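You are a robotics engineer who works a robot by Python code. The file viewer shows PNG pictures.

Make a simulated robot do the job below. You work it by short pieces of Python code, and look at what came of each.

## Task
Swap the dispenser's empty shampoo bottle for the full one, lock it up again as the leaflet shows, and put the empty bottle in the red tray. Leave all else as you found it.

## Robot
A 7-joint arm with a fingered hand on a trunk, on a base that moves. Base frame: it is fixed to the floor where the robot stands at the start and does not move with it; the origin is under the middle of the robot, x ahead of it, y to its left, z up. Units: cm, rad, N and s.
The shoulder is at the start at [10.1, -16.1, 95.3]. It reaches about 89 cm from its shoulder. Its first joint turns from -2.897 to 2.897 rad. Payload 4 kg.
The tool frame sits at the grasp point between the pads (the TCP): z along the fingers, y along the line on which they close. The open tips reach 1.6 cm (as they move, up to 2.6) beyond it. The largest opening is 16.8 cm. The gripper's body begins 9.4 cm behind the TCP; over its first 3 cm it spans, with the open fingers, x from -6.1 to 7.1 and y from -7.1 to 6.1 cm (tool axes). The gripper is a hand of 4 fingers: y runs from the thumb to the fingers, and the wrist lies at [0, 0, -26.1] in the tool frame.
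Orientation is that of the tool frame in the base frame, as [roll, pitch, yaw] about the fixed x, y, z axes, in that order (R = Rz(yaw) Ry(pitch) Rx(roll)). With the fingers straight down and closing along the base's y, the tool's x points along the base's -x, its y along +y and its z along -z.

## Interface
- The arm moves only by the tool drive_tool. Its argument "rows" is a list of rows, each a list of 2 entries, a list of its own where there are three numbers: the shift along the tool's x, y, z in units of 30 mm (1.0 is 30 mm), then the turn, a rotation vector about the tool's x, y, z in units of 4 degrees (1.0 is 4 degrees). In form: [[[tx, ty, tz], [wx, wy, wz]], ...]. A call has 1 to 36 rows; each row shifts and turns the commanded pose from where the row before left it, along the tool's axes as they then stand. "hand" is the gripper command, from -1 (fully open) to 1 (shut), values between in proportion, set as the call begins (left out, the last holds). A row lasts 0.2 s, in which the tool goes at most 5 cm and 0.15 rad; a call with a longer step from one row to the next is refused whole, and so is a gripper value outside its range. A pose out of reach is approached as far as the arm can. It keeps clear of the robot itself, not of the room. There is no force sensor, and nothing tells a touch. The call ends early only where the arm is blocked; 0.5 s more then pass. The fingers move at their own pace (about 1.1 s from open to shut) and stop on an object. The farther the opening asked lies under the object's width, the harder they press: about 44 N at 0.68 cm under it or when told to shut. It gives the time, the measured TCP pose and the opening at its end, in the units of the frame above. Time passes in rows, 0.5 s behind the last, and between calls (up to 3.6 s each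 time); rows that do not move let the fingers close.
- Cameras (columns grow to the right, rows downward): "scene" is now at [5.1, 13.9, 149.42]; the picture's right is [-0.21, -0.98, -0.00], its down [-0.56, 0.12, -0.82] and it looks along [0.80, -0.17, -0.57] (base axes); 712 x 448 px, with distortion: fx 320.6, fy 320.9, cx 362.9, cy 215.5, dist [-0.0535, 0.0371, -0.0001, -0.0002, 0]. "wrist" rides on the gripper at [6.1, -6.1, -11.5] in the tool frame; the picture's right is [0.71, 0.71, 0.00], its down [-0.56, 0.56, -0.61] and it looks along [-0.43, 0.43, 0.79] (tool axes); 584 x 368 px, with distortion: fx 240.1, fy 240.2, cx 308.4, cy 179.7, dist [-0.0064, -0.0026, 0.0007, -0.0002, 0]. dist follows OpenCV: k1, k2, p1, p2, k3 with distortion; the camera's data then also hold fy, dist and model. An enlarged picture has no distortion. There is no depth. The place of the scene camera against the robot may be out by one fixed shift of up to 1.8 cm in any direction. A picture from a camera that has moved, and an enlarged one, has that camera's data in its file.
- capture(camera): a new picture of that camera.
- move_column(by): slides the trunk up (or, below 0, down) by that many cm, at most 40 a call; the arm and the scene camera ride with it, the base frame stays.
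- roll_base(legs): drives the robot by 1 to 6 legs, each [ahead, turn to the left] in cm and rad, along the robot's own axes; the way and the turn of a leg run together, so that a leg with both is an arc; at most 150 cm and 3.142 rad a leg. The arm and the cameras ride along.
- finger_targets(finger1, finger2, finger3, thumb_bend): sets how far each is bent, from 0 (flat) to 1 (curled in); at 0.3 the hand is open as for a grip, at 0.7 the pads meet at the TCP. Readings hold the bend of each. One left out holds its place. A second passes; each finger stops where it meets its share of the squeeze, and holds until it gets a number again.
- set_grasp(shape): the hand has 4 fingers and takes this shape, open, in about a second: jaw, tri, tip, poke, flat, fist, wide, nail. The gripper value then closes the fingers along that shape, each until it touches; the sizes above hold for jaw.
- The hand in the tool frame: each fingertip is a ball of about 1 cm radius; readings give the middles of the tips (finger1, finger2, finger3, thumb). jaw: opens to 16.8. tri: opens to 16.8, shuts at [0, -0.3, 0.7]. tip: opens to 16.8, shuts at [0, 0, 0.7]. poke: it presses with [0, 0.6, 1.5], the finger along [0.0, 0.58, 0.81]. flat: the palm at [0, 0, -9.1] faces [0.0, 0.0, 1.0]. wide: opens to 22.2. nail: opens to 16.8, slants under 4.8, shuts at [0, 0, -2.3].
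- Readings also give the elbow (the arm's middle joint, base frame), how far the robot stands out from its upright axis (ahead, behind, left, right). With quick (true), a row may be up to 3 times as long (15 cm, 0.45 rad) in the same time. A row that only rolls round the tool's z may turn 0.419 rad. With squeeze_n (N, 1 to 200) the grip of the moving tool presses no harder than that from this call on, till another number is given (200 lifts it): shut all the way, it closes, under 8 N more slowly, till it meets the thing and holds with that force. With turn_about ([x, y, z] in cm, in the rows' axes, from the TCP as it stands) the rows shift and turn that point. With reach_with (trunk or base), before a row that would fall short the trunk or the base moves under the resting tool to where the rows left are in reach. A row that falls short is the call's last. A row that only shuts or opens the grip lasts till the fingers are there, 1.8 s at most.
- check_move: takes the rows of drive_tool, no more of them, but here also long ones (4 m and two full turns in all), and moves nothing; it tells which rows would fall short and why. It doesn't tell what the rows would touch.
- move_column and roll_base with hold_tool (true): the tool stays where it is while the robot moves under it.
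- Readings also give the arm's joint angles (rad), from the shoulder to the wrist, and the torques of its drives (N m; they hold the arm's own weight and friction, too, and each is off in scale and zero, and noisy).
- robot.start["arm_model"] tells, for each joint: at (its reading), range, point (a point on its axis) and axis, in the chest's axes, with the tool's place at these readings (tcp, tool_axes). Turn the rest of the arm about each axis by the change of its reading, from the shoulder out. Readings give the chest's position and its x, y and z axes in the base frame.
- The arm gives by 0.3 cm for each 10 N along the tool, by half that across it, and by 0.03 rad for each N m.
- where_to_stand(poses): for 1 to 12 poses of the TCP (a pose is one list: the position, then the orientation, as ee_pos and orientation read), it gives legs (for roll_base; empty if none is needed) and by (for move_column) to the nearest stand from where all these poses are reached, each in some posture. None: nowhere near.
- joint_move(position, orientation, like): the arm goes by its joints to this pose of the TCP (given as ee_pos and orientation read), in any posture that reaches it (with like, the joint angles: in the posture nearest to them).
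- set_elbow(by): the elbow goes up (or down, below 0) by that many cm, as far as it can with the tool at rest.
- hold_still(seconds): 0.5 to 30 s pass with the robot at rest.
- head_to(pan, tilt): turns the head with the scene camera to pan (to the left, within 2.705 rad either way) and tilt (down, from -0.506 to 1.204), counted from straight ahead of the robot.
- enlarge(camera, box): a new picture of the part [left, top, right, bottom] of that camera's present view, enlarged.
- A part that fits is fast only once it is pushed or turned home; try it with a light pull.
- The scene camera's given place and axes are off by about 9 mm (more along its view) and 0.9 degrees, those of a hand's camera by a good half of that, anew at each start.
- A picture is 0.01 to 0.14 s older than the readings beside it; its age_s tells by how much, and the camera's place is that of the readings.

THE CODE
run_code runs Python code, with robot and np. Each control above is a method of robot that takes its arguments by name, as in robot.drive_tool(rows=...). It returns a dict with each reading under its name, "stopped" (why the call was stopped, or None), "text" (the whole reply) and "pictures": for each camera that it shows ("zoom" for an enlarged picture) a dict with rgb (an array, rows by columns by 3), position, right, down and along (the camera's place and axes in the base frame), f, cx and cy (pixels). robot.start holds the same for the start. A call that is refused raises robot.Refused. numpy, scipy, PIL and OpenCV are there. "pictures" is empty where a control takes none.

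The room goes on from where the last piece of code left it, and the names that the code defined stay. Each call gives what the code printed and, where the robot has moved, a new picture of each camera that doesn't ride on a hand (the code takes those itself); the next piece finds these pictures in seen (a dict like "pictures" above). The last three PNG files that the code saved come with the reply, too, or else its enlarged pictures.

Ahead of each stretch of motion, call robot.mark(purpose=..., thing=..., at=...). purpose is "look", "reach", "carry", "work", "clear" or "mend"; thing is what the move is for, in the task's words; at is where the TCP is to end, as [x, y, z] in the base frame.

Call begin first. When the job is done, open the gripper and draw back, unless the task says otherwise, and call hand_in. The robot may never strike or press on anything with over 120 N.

Request:
begin()

```text
The code runs in /workdir/runs/start0.
time: 0.0
ee_pos: [33.62, -35.83, 107.02]
orientation: [-3.141, 0.001, 3.141]
gripper_width: 16.78
shape: jaw
bend: [0.3, 0.3, 0.3, 0.3]
fingertips: [[9.29, -0.02, 0.68], [-0.04, 9.32, 0.76], [-9.31, -0.01, 0.69], [0.06, -9.28, 0.71]]
joint angles: [1.323, -0.464, -0.002, 1.573, -0.735, 1.571, -1.695]
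joint torques: [-0.22, -0.01, -7.2, -5.74, 0.02, 0.06, 0.03]
elbow: [12.51, -18.99, 129.42]
trunk travel left (down, up): [-51.7, 7.3]
robot x, y, heading: [0.02, 0.06, 0.005]
stands out: [44.1, 25.5, 26.7, 46.2]
chest position: [0.01, -0.04, 103.25]
chest axes: [[1.0, 0.0, 0.0], [0.0, 1.0, 0.0001], [0.0, -0.0001, 1.0]]
head pan, tilt: [-0.213, 0.606]
at 0 s; pictures: scene
```

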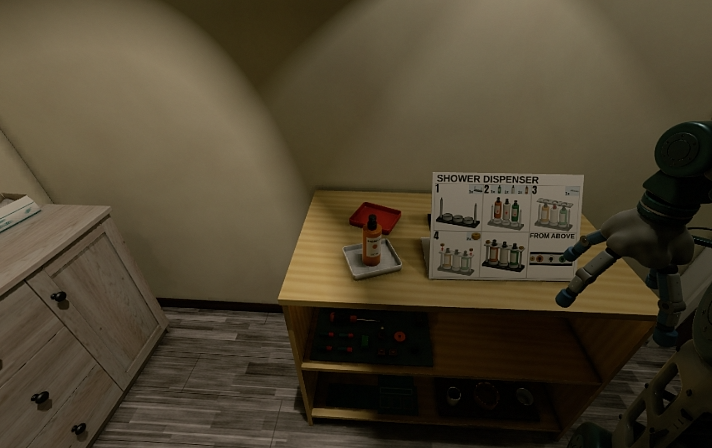

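```python
print(robot.start.keys())
print(robot.start['arm_model'])
from PIL import Image
def sv(p,name):
    Image.fromarray(np.asarray(p['rgb']).astype(np.uint8)).save(name)
r=robot.enlarge(camera='scene',box=[420,165,595,290])
z=r['pictures']['zoom']; print({k:v for k,v in z.items() if k!='rgb'}, z['rgb'].shape)
sv(z,'a.png')
r=robot.enlarge(camera='scene',box=[320,180,470,290])
sv(r['pictures']['zoom'],'b.png')
r=robot.enlarge(camera='scene',box=[290,290,560,440])
sv(r['pictures']['zoom'],'c.png')
print({k:v for k,v in robot.start['pictures']['scene'].items() if k!='rgb'})
```

```text
dict_keys(['stopped', 'text', 'time', 'ee_pos', 'orientation', 'gripper_width', 'shape', 'bend', 'fingertips', 'joint angles', 'joint torques', 'elbow', 'trunk travel left (down, up)', 'robot x, y, heading', 'stands out', 'chest position', 'chest axes', 'head pan, tilt', 'pictures', 'arm_model'])
{'at': [1.32383, -0.46461, -0.00192, 1.57272, -0.73548, 1.5708, -1.69419], 'range': [[-2.86234, 2.86234], [-2.35619, 2.35619], [-1.46608, 2.05949], [0.03491, 2.56563], [-1.46608, 1.46608], [-2.00713, 2.00713], [-3.00197, 3.00197]], 'point': [[6.0, 0.01, -15.97], [10.06, -16.09, -7.97], [10.06, -16.09, 0.01], [12.38, -18.77, 26.24], [26.19, -34.79, 29.84], [33.62, -35.71, 29.84], [33.62, -35.71, 22.84]], 'axis': [[0.0, -0.0001, -1.0], [0.0, -0.0001, -1.0], [0.7572, 0.6531, -0.0001], [0.7572, 0.6531, -0.0001], [0.0, -0.0001, -1.0], [0.1233, 0.9924, -0.0001], [0.0, -0.0001, -1.0]], 'slides': [False, False, False, False, False, False, False], 'tcp': [33.62, -35.71, 3.76], 'tool_axes': [[-1.0, 0.0002, 0.0], [0.0002, 1.0, -0.0001], [0.0, -0.0001, -1.0]]}
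{'position': array([  5.1 ,  13.9 , 149.42]), 'right': array([-2.106e-01, -9.776e-01, -1.000e-04]), 'down': array([-0.5571,  0.1201, -0.8217]), 'along': array([ 0.8033, -0.173 , -0.5699]), 'f': 1131.0, 'cx': -162.5, 'cy': 181.3, 'age_s': 0.02} (449, 712, 3)
{'position': array([  5.1 ,  13.9 , 149.42]), 'right': array([-2.106e-01, -9.776e-01, -1.000e-04]), 'down': array([-0.5571,  0.1201, -0.8217]), 'along': array([ 0.8033, -0.173 , -0.5699]), 'f': 320.6, 'cx': 362.9, 'cy': 215.5, 'fy': 320.9, 'dist': array([-0.0535,  0.0371, -0.0001, -0.0002,  0.    ]), 'model': 'radial', 'age_s': 0.02}
at 0 s; pictures: a.png, b.png, c.png
```

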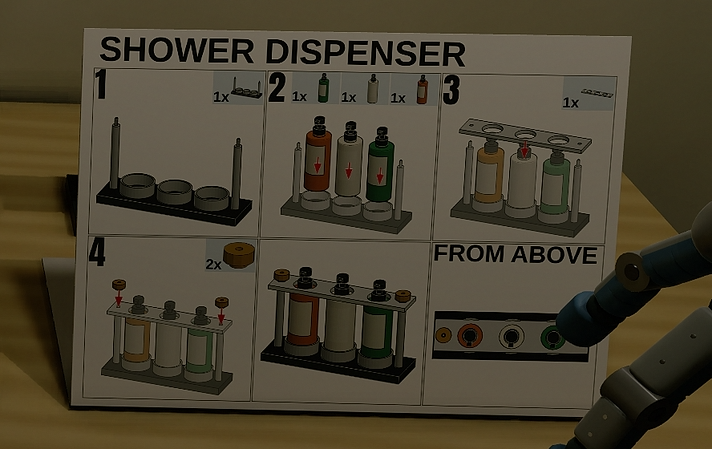

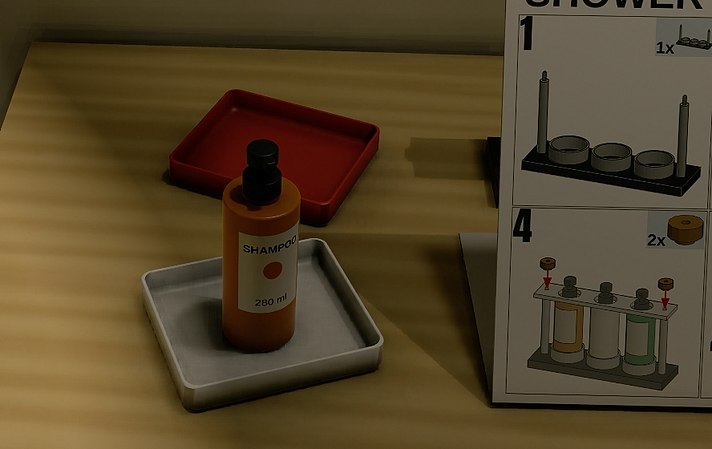

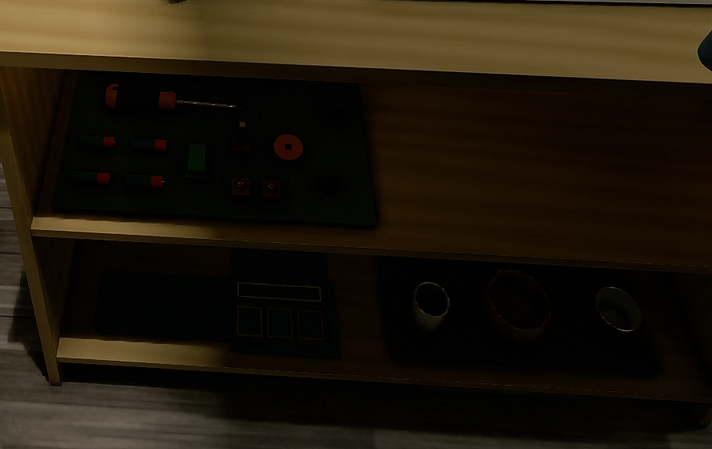

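```python
def enh(rgb,g=0.6,gain=1.0):
    a=np.asarray(rgb).astype(float)/255
    a=np.clip(a*gain,0,1)**g
    return (a*255).astype(np.uint8)
def sv(p,name,g=0.65,gain=1.2,scale=1):
    rgb=p['rgb'] if isinstance(p,dict) else p
    im=Image.fromarray(enh(rgb,g,gain))
    if scale!=1: im=im.resize((int(im.width*scale),int(im.height*scale)),Image.LANCZOS)
    im.save(name)
def zoom(cam,box):
    return robot.enlarge(camera=cam,box=[float(x) for x in box])['pictures']['zoom']
sv(zoom('scene',[425,180,535,240]),'a.png',scale=1.5)
sv(zoom('scene',[470,222,590,285]),'b.png',scale=1.5)
w=robot.capture(camera='wrist')['pictures']['wrist']
print({k:v for k,v in w.items() if k!='rgb'})
sv(w,'c.png',scale=1.5)
```

```text
{'position': array([ 27.48, -41.8 , 118.55]), 'right': array([-0.7076,  0.7066,  0.0013]), 'down': array([0.5581, 0.5577, 0.6144]), 'along': array([ 0.4334,  0.4354, -0.7891]), 'f': 240.1, 'cx': 308.4, 'cy': 179.7, 'fy': 240.2, 'dist': array([-0.0064, -0.0026,  0.0007, -0.0002,  0.    ]), 'model': 'radial', 'age_s': 0.015}
at 0 s; pictures: a.png, b.png, c.png
```

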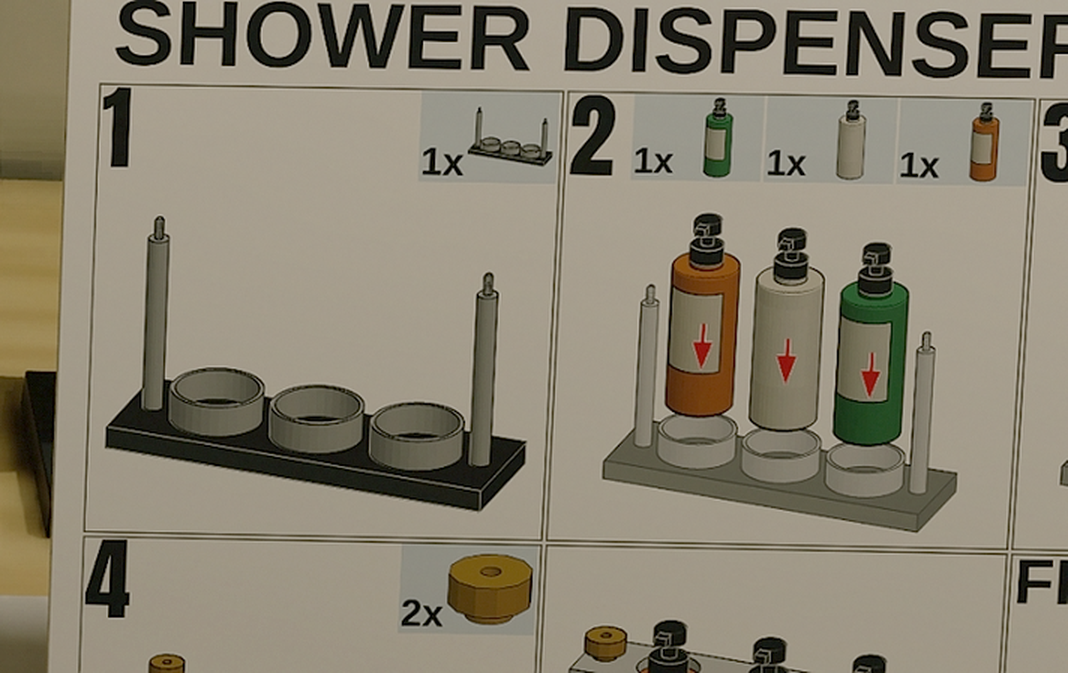

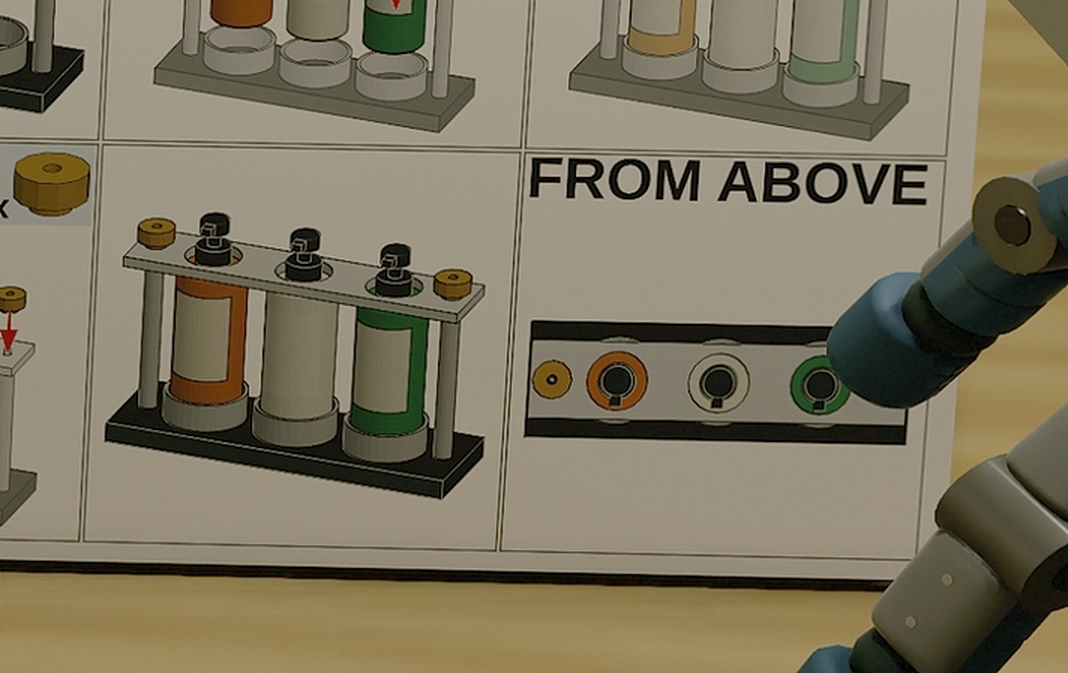

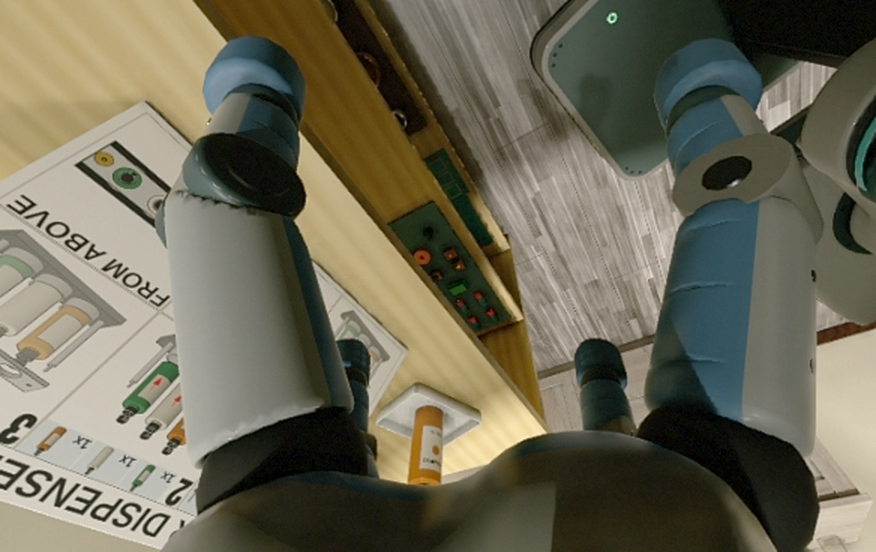

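```python
import cv2
from scipy.spatial.transform import Rotation as Rot
np.set_printoptions(precision=2,suppress=True,linewidth=150)
def KD(p):
    K=np.array([[p['f'],0,p['cx']],[0,p.get('fy',p['f']),p['cy']],[0,0,1.]])
    D=np.array(p['dist'],float) if p.get('dist') is not None else np.zeros(5)
    return K,D
def ray(p,u,v):
    K,D=KD(p)
    x,y=cv2.undistortPoints(np.array([[[u,v]]],float),K,D).ravel()
    d=x*np.array(p['right'])+y*np.array(p['down'])+np.array(p['along'])
    return np.array(p['position'],float),d/np.linalg.norm(d)
def proj(p,X):
    X=np.atleast_2d(np.array(X,float))-np.array(p['position'])
    c=np.stack([X@p['right'],X@p['down'],X@p['along']],1)
    K,D=KD(p)
    uv,_=cv2.projectPoints(c,np.zeros(3),np.zeros(3),K,D)
    return uv.reshape(-1,2)
def onz(p,u,v,z):
    o,d=ray(p,u,v); return o+d*(z-o[2])/d[2]
def tri(*obs):
    A=np.zeros((3,3));b=np.zeros(3);R=[]
    for p,u,v in obs:
        o,d=ray(p,u,v);M=np.eye(3)-np.outer(d,d);A+=M;b+=M@o;R.append((M,o))
    X=np.linalg.solve(A,b)
    return X,[round(float(np.linalg.norm(M@(X-o))),2) for M,o in R]
s0=robot.capture(camera='scene')['pictures']['scene']; w0=w
sv(zoom('wrist',[220,190,380,330]),'a.png',scale=1.5)
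sv(zoom('scene',[270,160,680,330]),'b.png',scale=2)
print(tri((s0,428.5,279),(w0,407/1.5,348/1.5)))
print(tri((s0,574.5,281),(w0,144/1.5,101/1.5)))
```

```text
(array([ 63.48, -17.62,  83.25]), [0.16, 0.16])
(array([ 52.51, -56.11,  84.94]), [0.09, 0.09])
at 0 s; pictures: a.png, b.png
```

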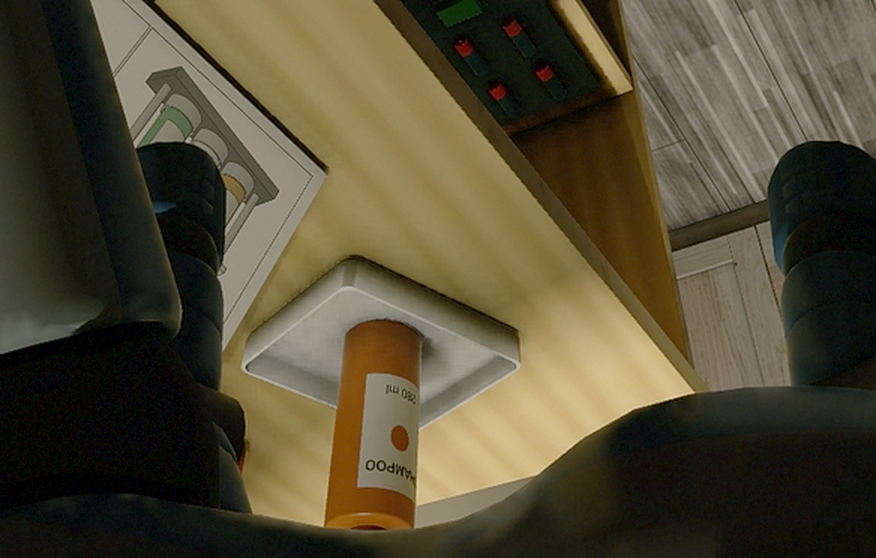

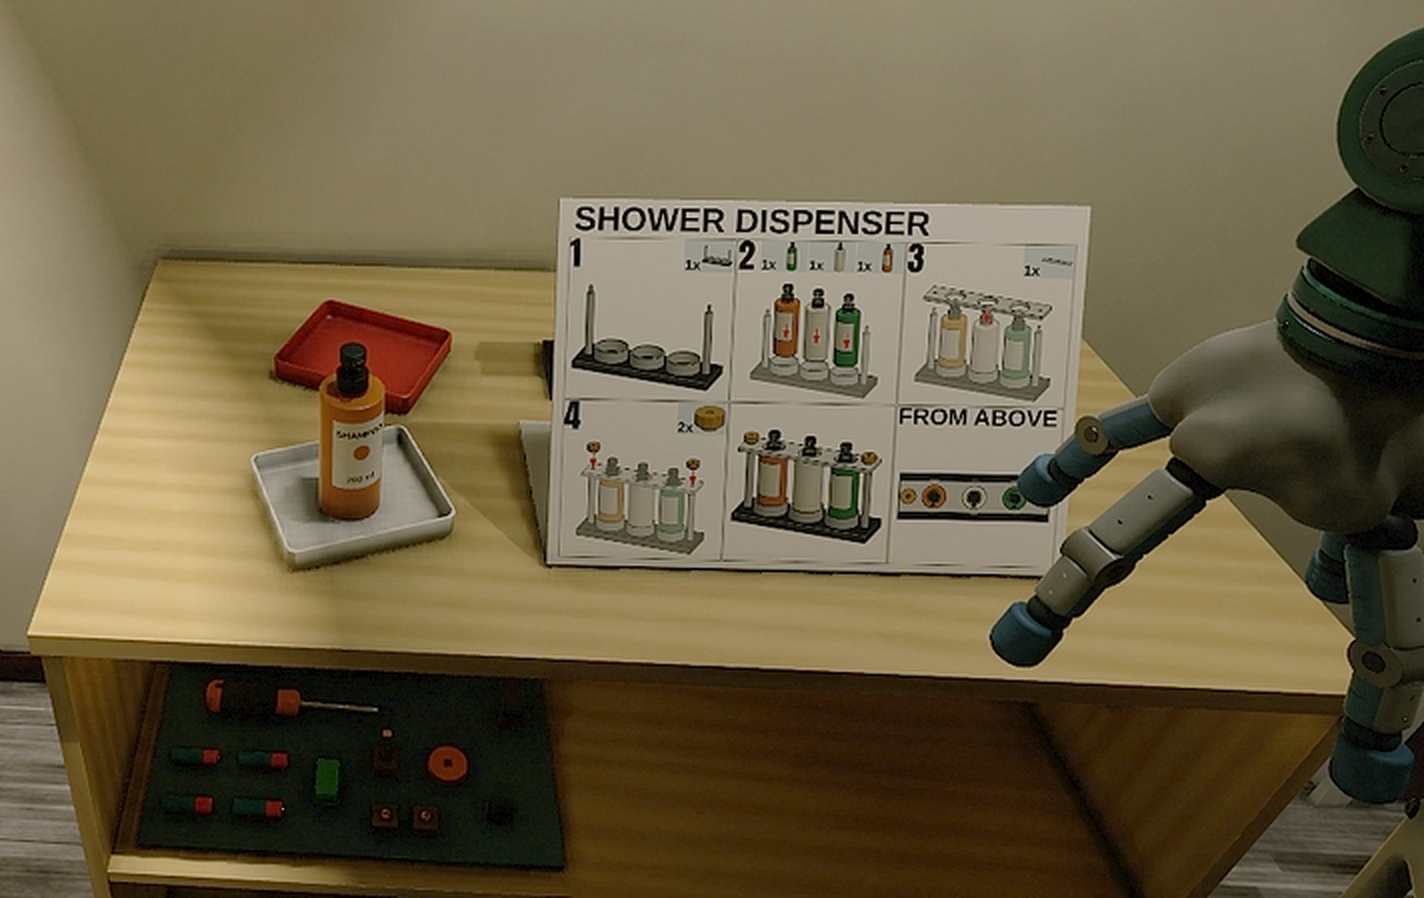

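```python
zb=zoom('scene',[270,160,680,330]); print(zb['rgb'].shape)
pts={'FL':(28,636),'BL':(160,258),'FR?':(1348,695),'Redge':(1085,342),'Redge2':(1300,580),'leafBL':(546,566),'leafBR':(1040,575),'foot back':(520,423),'disp back left':(543,343),'disp FL':(550,400),'bottle base':(350,505),'red':(365,360)}
for k,(u,v) in pts.items(): print(k,onz(zb,u/2,v/2,83.3))
print(tri((s0,432.5,172.5),(w0,0,0)) )
for zz in (100,105,108,110,112): print(zz,onz(zb,560/2,198/2,zz),onz(zb,1091/2,207/2,zz))
wz=zoom('wrist',[220,190,380,330])
print(tri((zb,28/2,636/2),(wz,706/1.5,390/1.5)))
print(tri((zb,546/2,566/2),(wz,327/1.5,170/1.5)))
print(tri((zb,453/2,510/2),(wz,353/1.5,288/1.5)))
print(tri((zb,292/2,550/2),(wz,520/1.5,362/1.5)))
print(tri((zb,361/2,452/2),(wz,400/1.5,438/1.5)))
```

```text
(449, 712, 3)
FL [65.   23.94 83.3 ]
BL [120.6   8.7  83.3]
FR? [ 39.25 -69.71  83.3 ]
Redge [ 82.03 -85.9   83.3 ]
Redge2 [ 49.21 -76.7   83.3 ]
leafBL [ 63.52 -17.61  83.3 ]
leafBR [ 54.12 -56.53  83.3 ]
foot back [ 81.69 -22.21  83.3 ]
disp back left [ 94.01 -29.43  83.3 ]
disp FL [ 84.5 -26.4  83.3]
bottle base [73.99 -3.57 83.3 ]
red [ 94.97 -10.18  83.3 ]
(array([-10.76,   9.23, 164.75]), [13.85, 13.85])
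100 [ 94.89 -29.51 100.  ] [ 82.26 -79.05 100.  ]
105 [ 85.8  -25.12 105.  ] [ 74.45 -69.64 105.  ]
108 [ 80.35 -22.48 108.  ] [ 69.77 -64.   108.  ]
110 [ 76.72 -20.72 110.  ] [ 66.65 -60.24 110.  ]
112 [ 73.09 -18.97 112.  ] [ 63.52 -56.48 112.  ]
(array([67.39, 24.46, 79.62]), [0.71, 0.71])
(array([ 63.24, -17.49,  83.46]), [0.1, 0.1])
(array([ 68.4 , -11.03,  85.86]), [0.36, 0.36])
(array([67.56,  2.81, 85.23]), [0.19, 0.19])
(array([71.58, -3.79, 91.06]), [0.19, 0.19])
at 0 s; pictures: 011_zoom.png, 012_zoom.png
```

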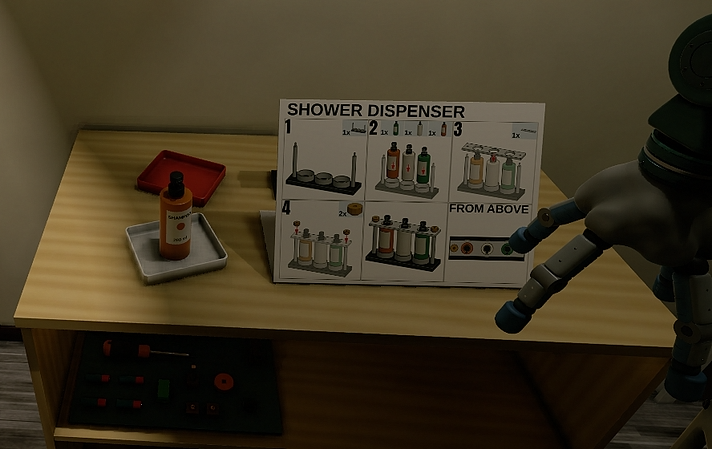

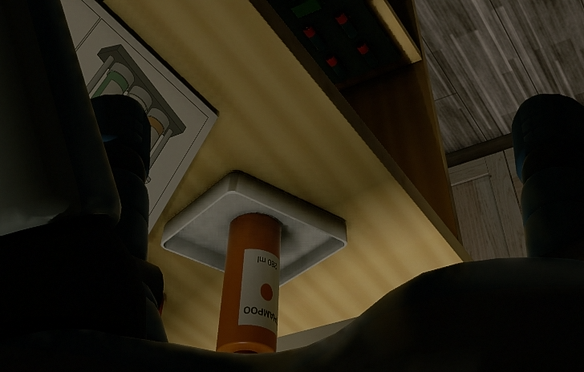

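```python
sv(zoom('scene',[540,180,712,448]),'a.png',g=0.5,gain=1.5,scale=1.5)
sv(s0,'b.png',g=0.5,gain=1.3,scale=2)
for uv in [(165,310),(168,325),(75,447),(280,312),(305,425),(640,365),(560,447)]:
    print(uv,onz(s0,*uv,0))
for z in (103,110,120,125):
  for xy in [(88,-32),(82,-55)]:
    print(z,xy,robot.where_to_stand(poses=[[xy[0],xy[1],z,np.pi,0,np.pi]])['text'])
```

```text
(165, 310) [145.83 101.2    0.  ]
(168, 325) [134.4   96.61   0.  ]
(75, 447) [ 80.65 115.94   0.  ]
(280, 312) [130.89  35.44   0.  ]
(305, 425) [68.3  25.46  0.  ]
(640, 365) [  60.24 -138.06    0.  ]
(560, 447) [ 38.46 -74.83   0.  ]
103 (88, -32) legs: [[0.0, -0.785], [31.82, 0.0], [0.0, 1.833]]
by: 0.0
103 (82, -55) legs: [[0.0, -1.25], [47.43, 0.0], [0.0, 2.297]]
by: 0.0
110 (88, -32) legs: None
by: None
110 (82, -55) legs: None
by: None
120 (88, -32) legs: None
by: None
120 (82, -55) legs: None
by: None
125 (88, -32) legs: None
by: None
125 (82, -55) legs: None
by: None
at 0 s; pictures: scene, a.png, b.png
```

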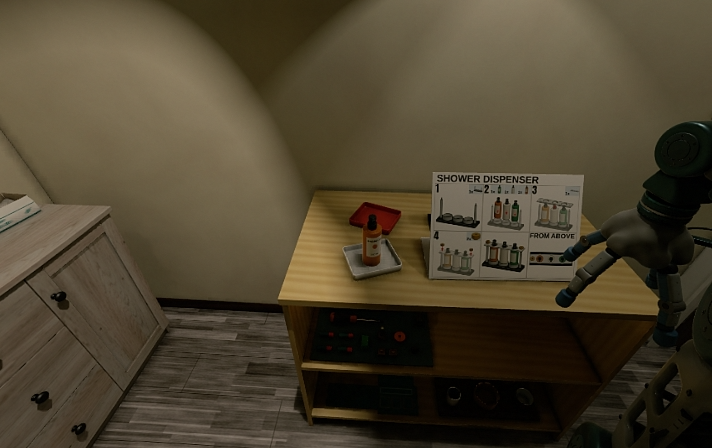

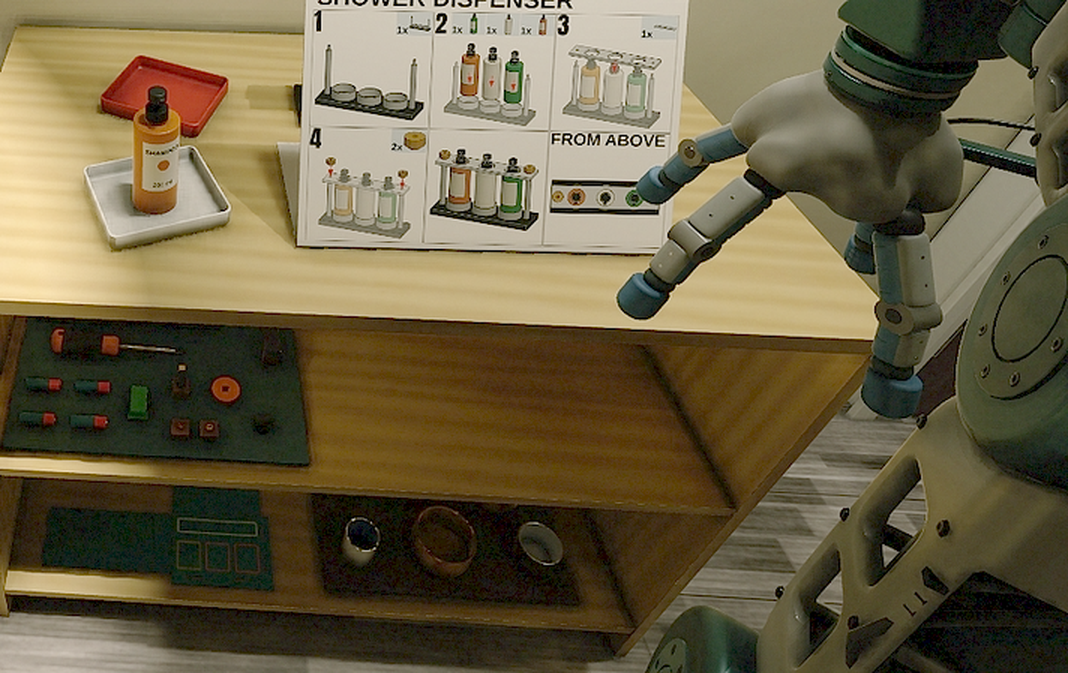

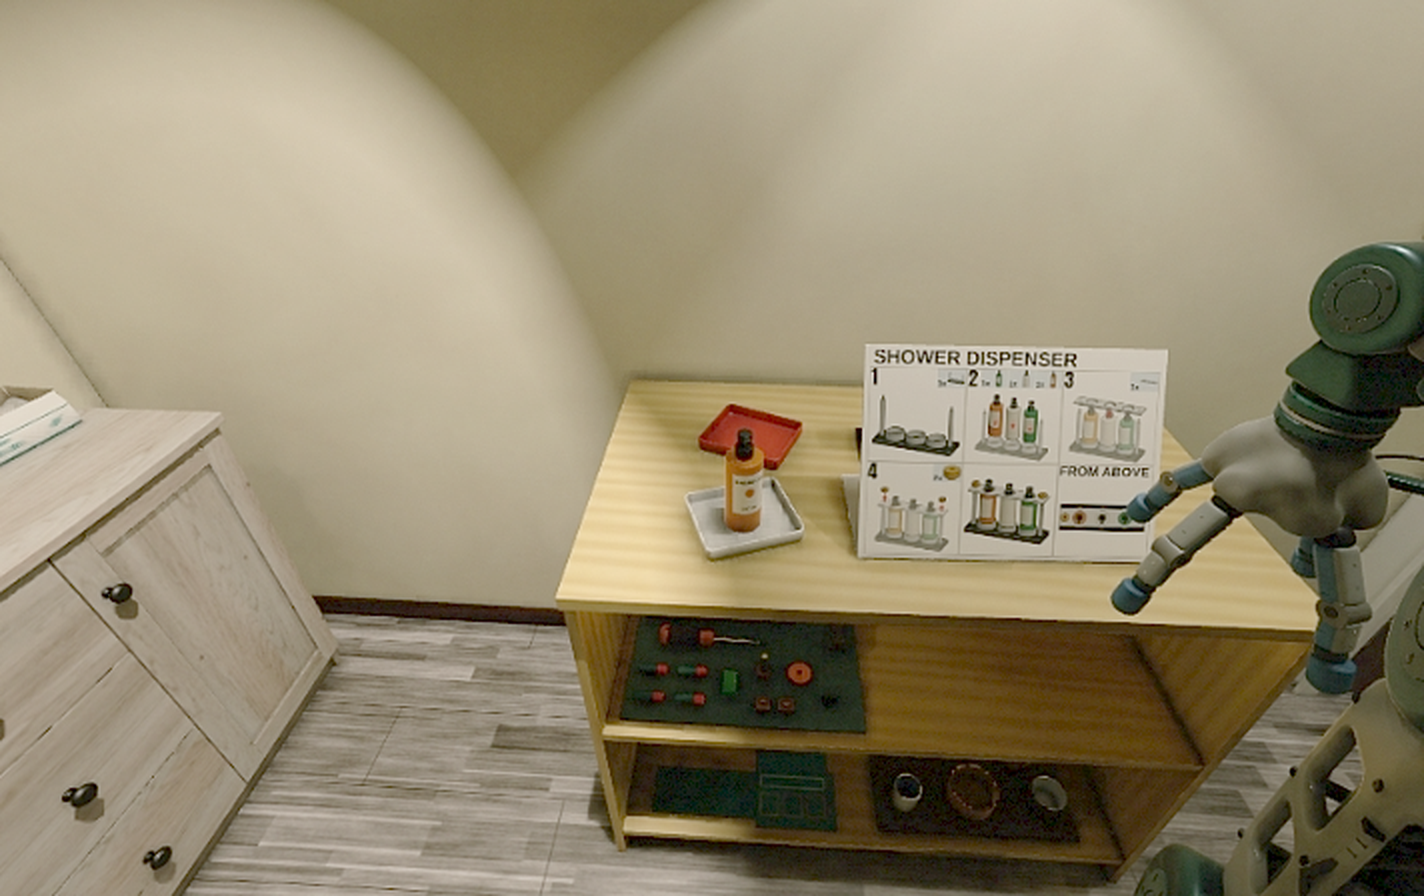

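```python
sv(zoom('scene',[430,230,500,280]),'a.png',scale=1.5)
sv(zoom('scene',[520,182,590,235]),'b.png',scale=1.5)
sv(w0,'c.png',g=0.6,gain=1.3,scale=2.5)
for z in (0,10,15,20,25,30):
    print(z,[onz(w0,u/1.5,v/1.5,z)[:2] for u,v in [(532,55),(540,85),(612,168),(635,178),(655,170),(545,25)]])
```

```text
0 [array([ 23.65, -17.34]), array([26.83, -9.48]), array([25.19, 28.62]), array([21.39, 37.52]), array([15.02, 39.73]), array([ 16.65, -20.48])]
10 [array([ 23.98, -19.4 ]), array([ 26.89, -12.21]), array([25.38, 22.68]), array([21.9 , 30.83]), array([16.07, 32.85]), array([ 17.57, -22.28])]
15 [array([ 24.14, -20.43]), array([ 26.91, -13.57]), array([25.48, 19.71]), array([22.16, 27.48]), array([16.6 , 29.41]), array([ 18.02, -23.18])]
20 [array([ 24.3 , -21.46]), array([ 26.94, -14.94]), array([25.57, 16.74]), array([22.42, 24.14]), array([17.12, 25.97]), array([ 18.48, -24.08])]
25 [array([ 24.46, -22.5 ]), array([ 26.97, -16.3 ]), array([25.67, 13.77]), array([22.67, 20.79]), array([17.65, 22.54]), array([ 18.94, -24.97])]
30 [array([ 24.62, -23.53]), array([ 27.  , -17.66]), array([25.77, 10.8 ]), array([22.93, 17.45]), array([18.17, 19.1 ]), array([ 19.39, -25.87])]
at 0 s; pictures: a.png, b.png, c.png
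```

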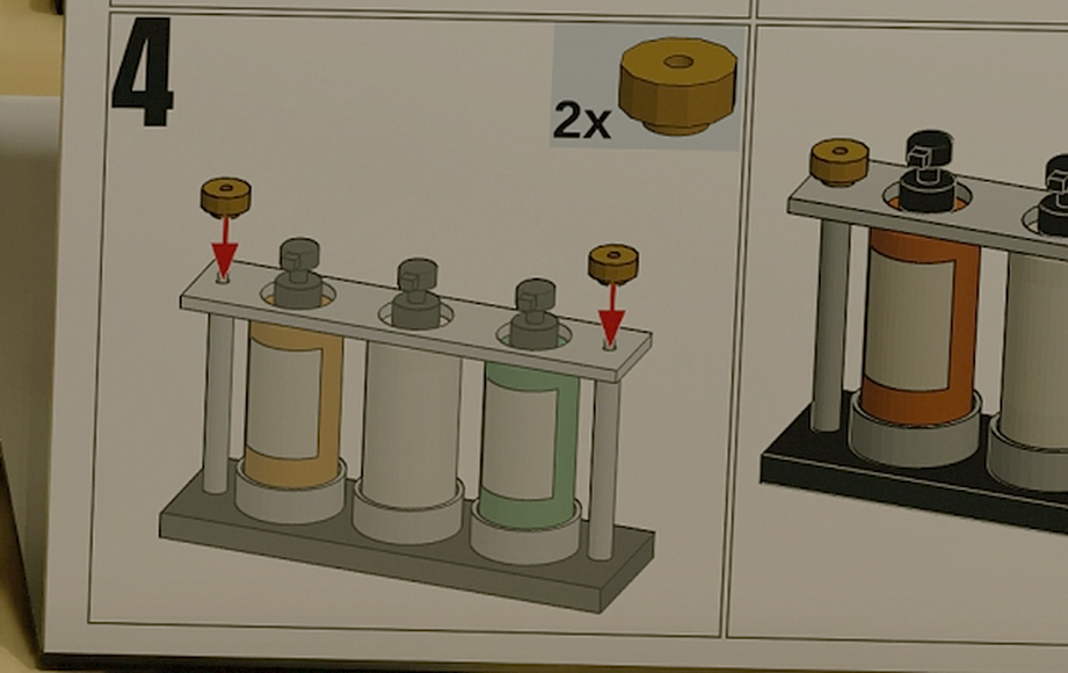

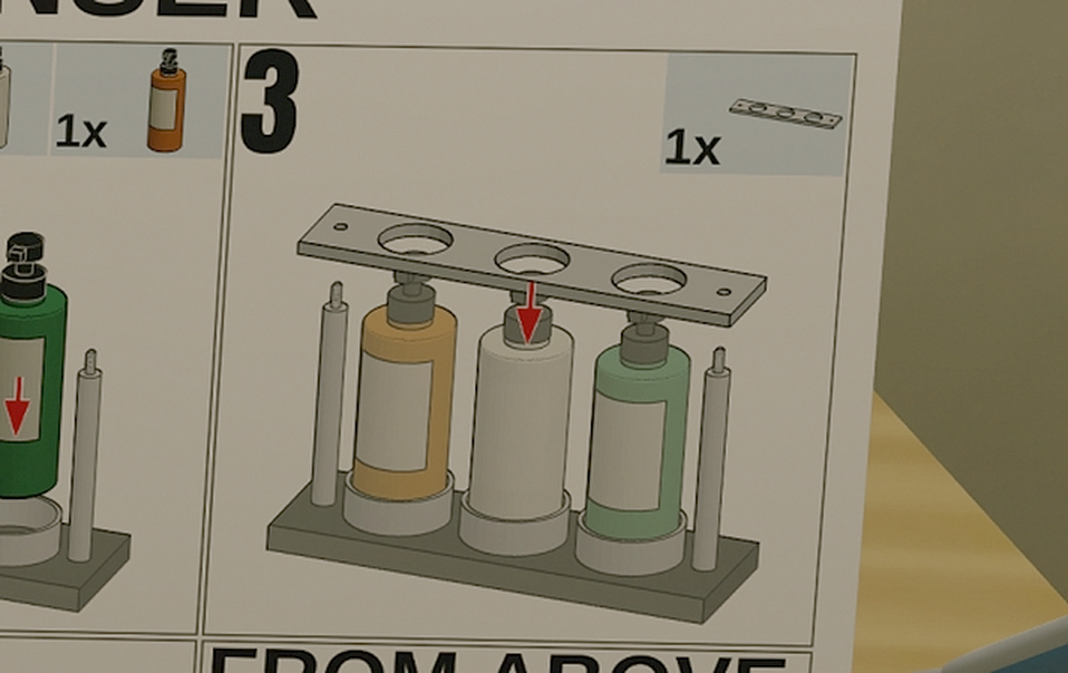

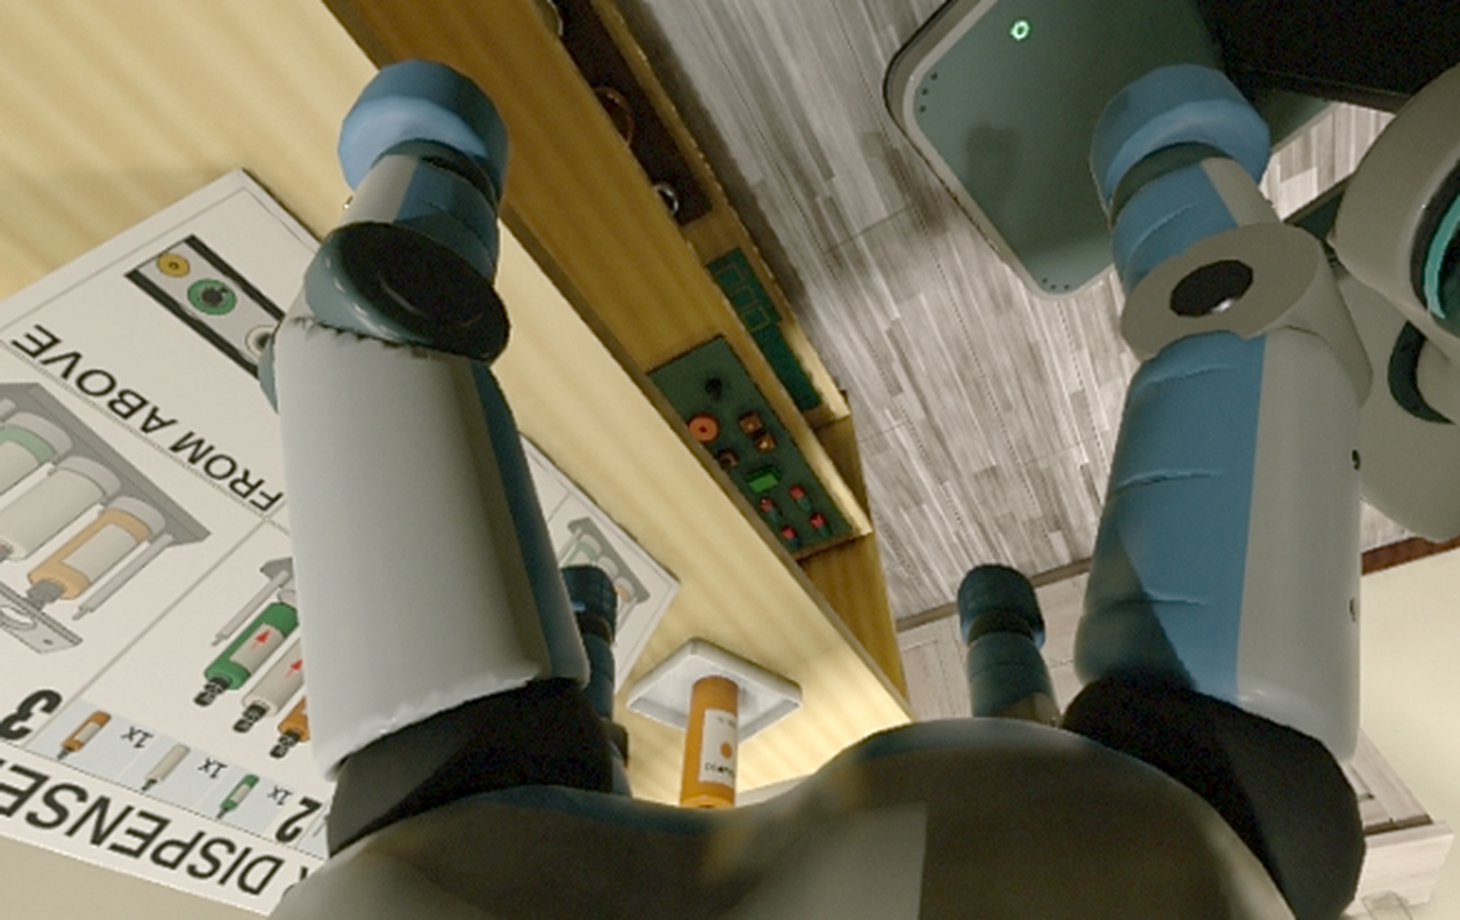

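```python
AM=robot.start['arm_model']
q0=np.array(AM['at']);JP=np.array(AM['point']);JA=np.array(AM['axis']);JA=JA/np.linalg.norm(JA,axis=1)[:,None];QR=np.array(AM['range'])
T0=np.eye(4);T0[:3,3]=AM['tcp'];T0[:3,:3]=np.array(AM['tool_axes']).T
def fk(q,allp=False):
    T=np.eye(4);P=[]
    for i in range(7):
        P.append(T[:3,:3]@JP[i]+T[:3,3])
        R=Rot.from_rotvec(JA[i]*(q[i]-q0[i])).as_matrix();S=np.eye(4);S[:3,:3]=R;S[:3,3]=JP[i]-R@JP[i];T=T@S
    return (T@T0,np.array(P)) if allp else T@T0
from scipy.optimize import least_squares
def ik(Tc,qi):
    def f(q):
        T=fk(q);return np.r_[T[:3,3]-Tc[:3,3],30*Rot.from_matrix(T[:3,:3]@Tc[:3,:3].T).as_rotvec(),0.02*(q-qi)]
    s=least_squares(f,np.clip(qi,QR[:,0]+.031,QR[:,1]-.031),bounds=(QR[:,0]+.03,QR[:,1]-.03))
    return s.x,np.linalg.norm(s.fun[:6])
# table edge from both cameras
for z in (82,83.3,84.5):
    a=[onz(w0,u/2.5,v/2.5,z) for u,v in [(325,0),(530,258),(648,398),(910,718)]]
    b=[onz(zb,u/2,v/2,z) for u,v in [(28,636),(500,656),(1000,678),(1348,695)]]
    for nm,A in (('w',a),('s',b)):
        A=np.array(A);k=np.polyfit(A[:,1],A[:,0],1);print(z,nm,k,np.arctan(k[0]),A[0],A[-1])
# lowest shelf / leg feet
print([onz(s0,u/2,v/2,0) for u,v in [(620,850),(1115,880)]])
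print([onz(w0,u/2.5,v/2.5,0) for u,v in [(848,392)]])
```

```text
82 w [ 0.28 59.26] 0.2720975401909632 [ 43.27 -56.88  82.  ] [64.44 18.63 82.  ]
82 s [ 0.27 59.6 ] 0.2681042308850349 [66.18 24.14 82.  ] [ 39.92 -71.35  82.  ]
83.3 w [ 0.28 58.55] 0.27209754019096255 [ 42.7  -56.34  83.3 ] [63.12 16.48 83.3 ]
83.3 s [ 0.27 58.48] 0.2681042308850352 [65.   23.94 83.3 ] [ 39.25 -69.71  83.3 ]
84.5 w [ 0.28 57.89] 0.2720975401909634 [ 42.19 -55.85  84.5 ] [61.91 14.49 84.5 ]
84.5 s [ 0.27 57.44] 0.2681042308850346 [63.92 23.76 84.5 ] [ 38.63 -68.19  84.5 ]
[array([67.86, 23.38,  0.  ]), array([ 40.76, -75.59,   0.  ])]
[array([67.95, 24.34,  0.  ])]
at 0 s; pictures: none, as the robot has not moved
```

```python
TH=-0.270; O=np.array([65.1,23.9,0.]); RW=Rot.from_euler('z',TH).as_matrix(); ZT=83.2
def W(p): return (np.asarray(p,float)-O)@RW
def B(p): return np.asarray(p,float)@RW.T+O
last=None
def show(r):
    global last
    last=r
    print('t',r['time'],'stop',r['stopped'],'W',W(r['ee_pos']),'ori',np.round(r['orientation'],3).tolist(),'w',r['gripper_width'],'q',np.round(r['joint angles'],2).tolist(),'chest',r['chest position'])
    return r
robot.mark(purpose='reach',thing='dispenser',at=[33.6,-35.8,114.3])
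r=show(robot.move_column(by=7.2))
robot.mark(purpose='look',thing='floor beside the robot',at=[33.6,-35.8,114.3])
r=show(robot.head_to(pan=-1.0,tilt=0.75))
s1=r['pictures']['scene'];sv(s1,'a.png',scale=1.6)
```

```text
t 1.4 stop None W [-14.44 -65.81 114.17] ori [-3.141, 0.001, 3.141] w 16.78 q [1.32, -0.46, -0.0, 1.57, -0.74, 1.57, -1.7] chest [0.03, 0.01, 110.55]
t 2.9 stop None W [-14.46 -65.82 114.16] ori [-3.141, 0.001, 3.141] w 16.78 q [1.32, -0.46, -0.0, 1.57, -0.74, 1.57, -1.7] chest [0.02, -0.0, 110.55]
Traceback (most recent call last):
  File "code8", line 14, in <module>
    s1=r['pictures']['scene'];sv(s1,'a.png',scale=1.6)
       ~~~~~~~~~~~~~^^^^^^^^^
KeyError: 'scene'
at 3 s; pictures: scene
```

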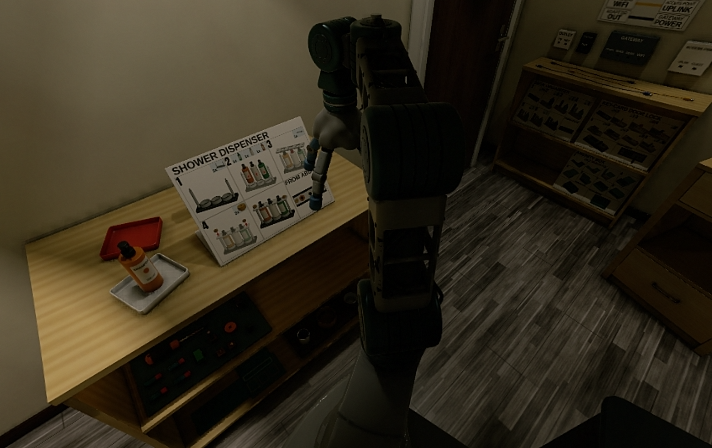

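```python
def cap(c): return robot.capture(camera=c)['pictures'][c]
s1=cap('scene'); print(s1['position'])
def sim(legs,st):
    x,y,h=st
    for L,a in legs:
        c=L*(np.sinc(a/2/np.pi)); x+=c*np.cos(h+a/2);y+=c*np.sin(h+a/2);h+=a
    return x,y,h
st=last['robot x, y, heading'];print(st,W([st[0],st[1],0]))
def f(p):
    x,y,h=sim([[9,p[0]],[p[1],p[2]]],st);w_=W([x,y,0]);return [w_[0]+27.5,w_[1]+46,(h-TH)*50]
p=least_squares(f,[-.7,20,.4]).x;print(p)
legs=[[9,float(p[0])],[float(p[1]),float(p[2])]]
robot.mark(purpose='reach',thing='dispenser',at=B([6.5,-81.5,114.2]).tolist())
r=show(robot.roll_base(legs=legs));print(r['robot x, y, heading'],W(list(r['robot x, y, heading'][:2])+[0]))
r=show(robot.head_to(pan=-0.2,tilt=0.8))
s2=cap('scene');sv(s2,'a.png',scale=1.6);print(W(s2['position']))
```

```text
[ -0.29   7.42 155.04]
[0.02, 0.06, 0.005] [-56.36 -40.34   0.  ]
[-0.74 20.87  0.47]
t 7.1 stop None W [  4.9  -82.98 114.14] ori [3.141, 0.0, 2.849] w 16.78 q [1.32, -0.46, -0.0, 1.58, -0.74, 1.57, -1.7] chest [25.9, -13.54, 110.49]
[25.87, -13.43, -0.296] [-27.85 -46.44   0.  ]
t 8.6 stop None W [  4.93 -82.97 114.13] ori [3.141, 0.0, 2.849] w 16.78 q [1.32, -0.46, -0.0, 1.58, -0.74, 1.57, -1.7] chest [25.92, -13.54, 110.49]
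[-23.46 -32.31 154.51]
at 9 s; pictures: scene, a.png
```

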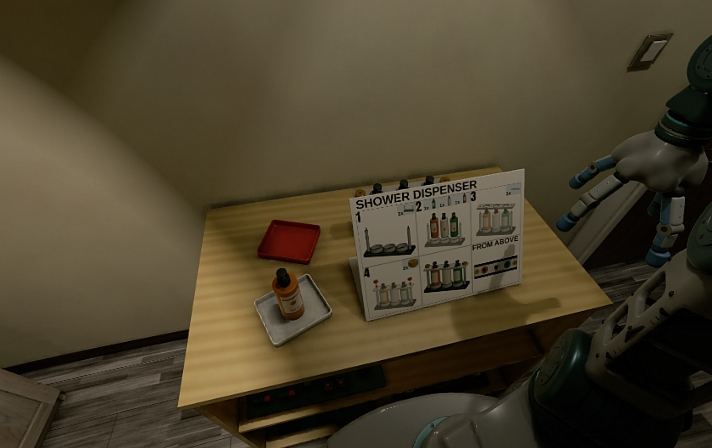

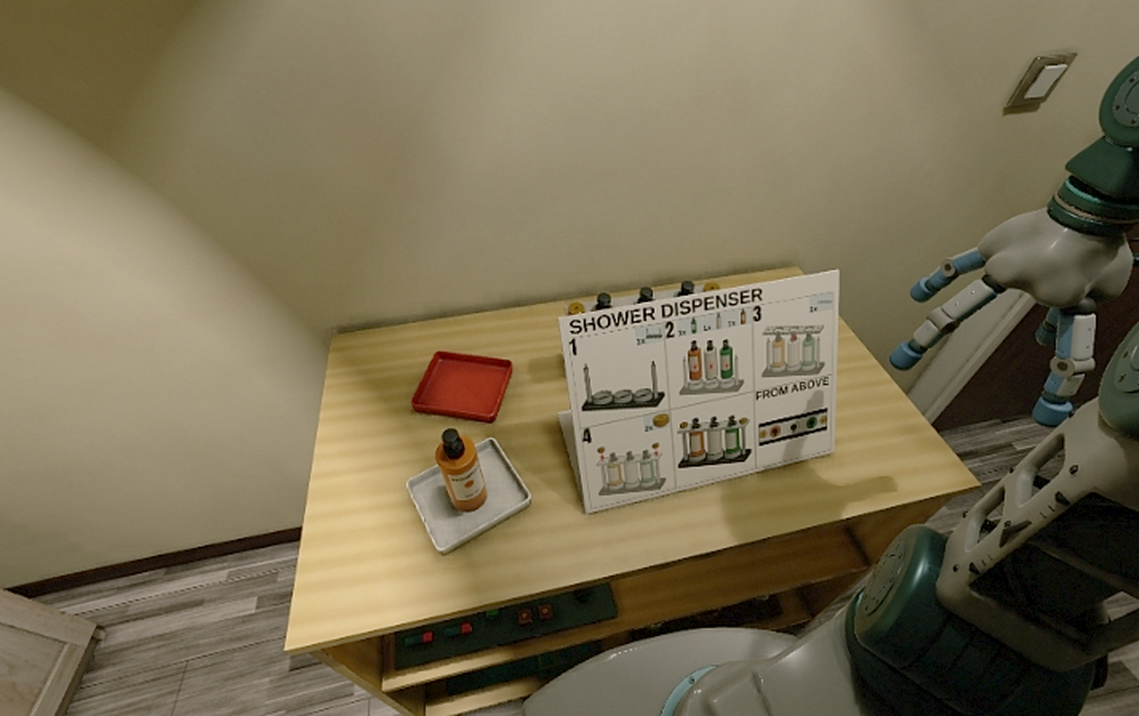

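```python
z2=zoom('scene',[345,160,465,215]);sv(z2,'a.png',scale=2)
z3=zoom('scene',[235,210,375,355]);sv(z3,'b.png',scale=2)
w2=cap('wrist');sv(w2,'c.png',scale=2)
def triW(*o):
    X,e=tri(*o);return W(X),e
print('leaf TL',triW((zb,560/2,198/2),(s2,559/1.6,317/1.6),(s1,166,167.5)))
print('leaf TR',triW((zb,1091/2,207/2),(s2,839/1.6,270/1.6),(s1,303,116)))
print('leaf BL',triW((zb,546/2,566/2),(s2,587/1.6,513/1.6),(w0,407/1.5,348/1.5)))
print('FL',triW((zb,28/2,636/2),(s2,285/1.6,649/1.6)),W(onz(s2,285/1.6,649/1.6,ZT)))
print('BL',W(onz(s2,331/1.6,333/1.6,ZT)),'BR',W(onz(s2,797/1.6,266/1.6,ZT)),'FR',W(onz(s2,980/1.6,485/1.6,ZT)))
```

```text
leaf TL (array([ 25.41, -40.51, 108.82]), [0.18, 0.08, 0.22])
leaf TR (array([ 27.29, -83.48, 108.11]), [0.4, 0.22, 0.44])
leaf BL (array([  9.67, -40.59,  83.26]), [0.15, 0.43, 0.32])
FL (array([ 1.21,  0.63, 81.71]), [0.0, 0.0]) [ 0.71 -0.05 83.2 ]
BL [58.24  0.42 83.2 ] BR [  57.57 -101.72   83.2 ] FR [   0.64 -101.45   83.2 ]
at 9 s; pictures: a.png, b.png, c.png
```

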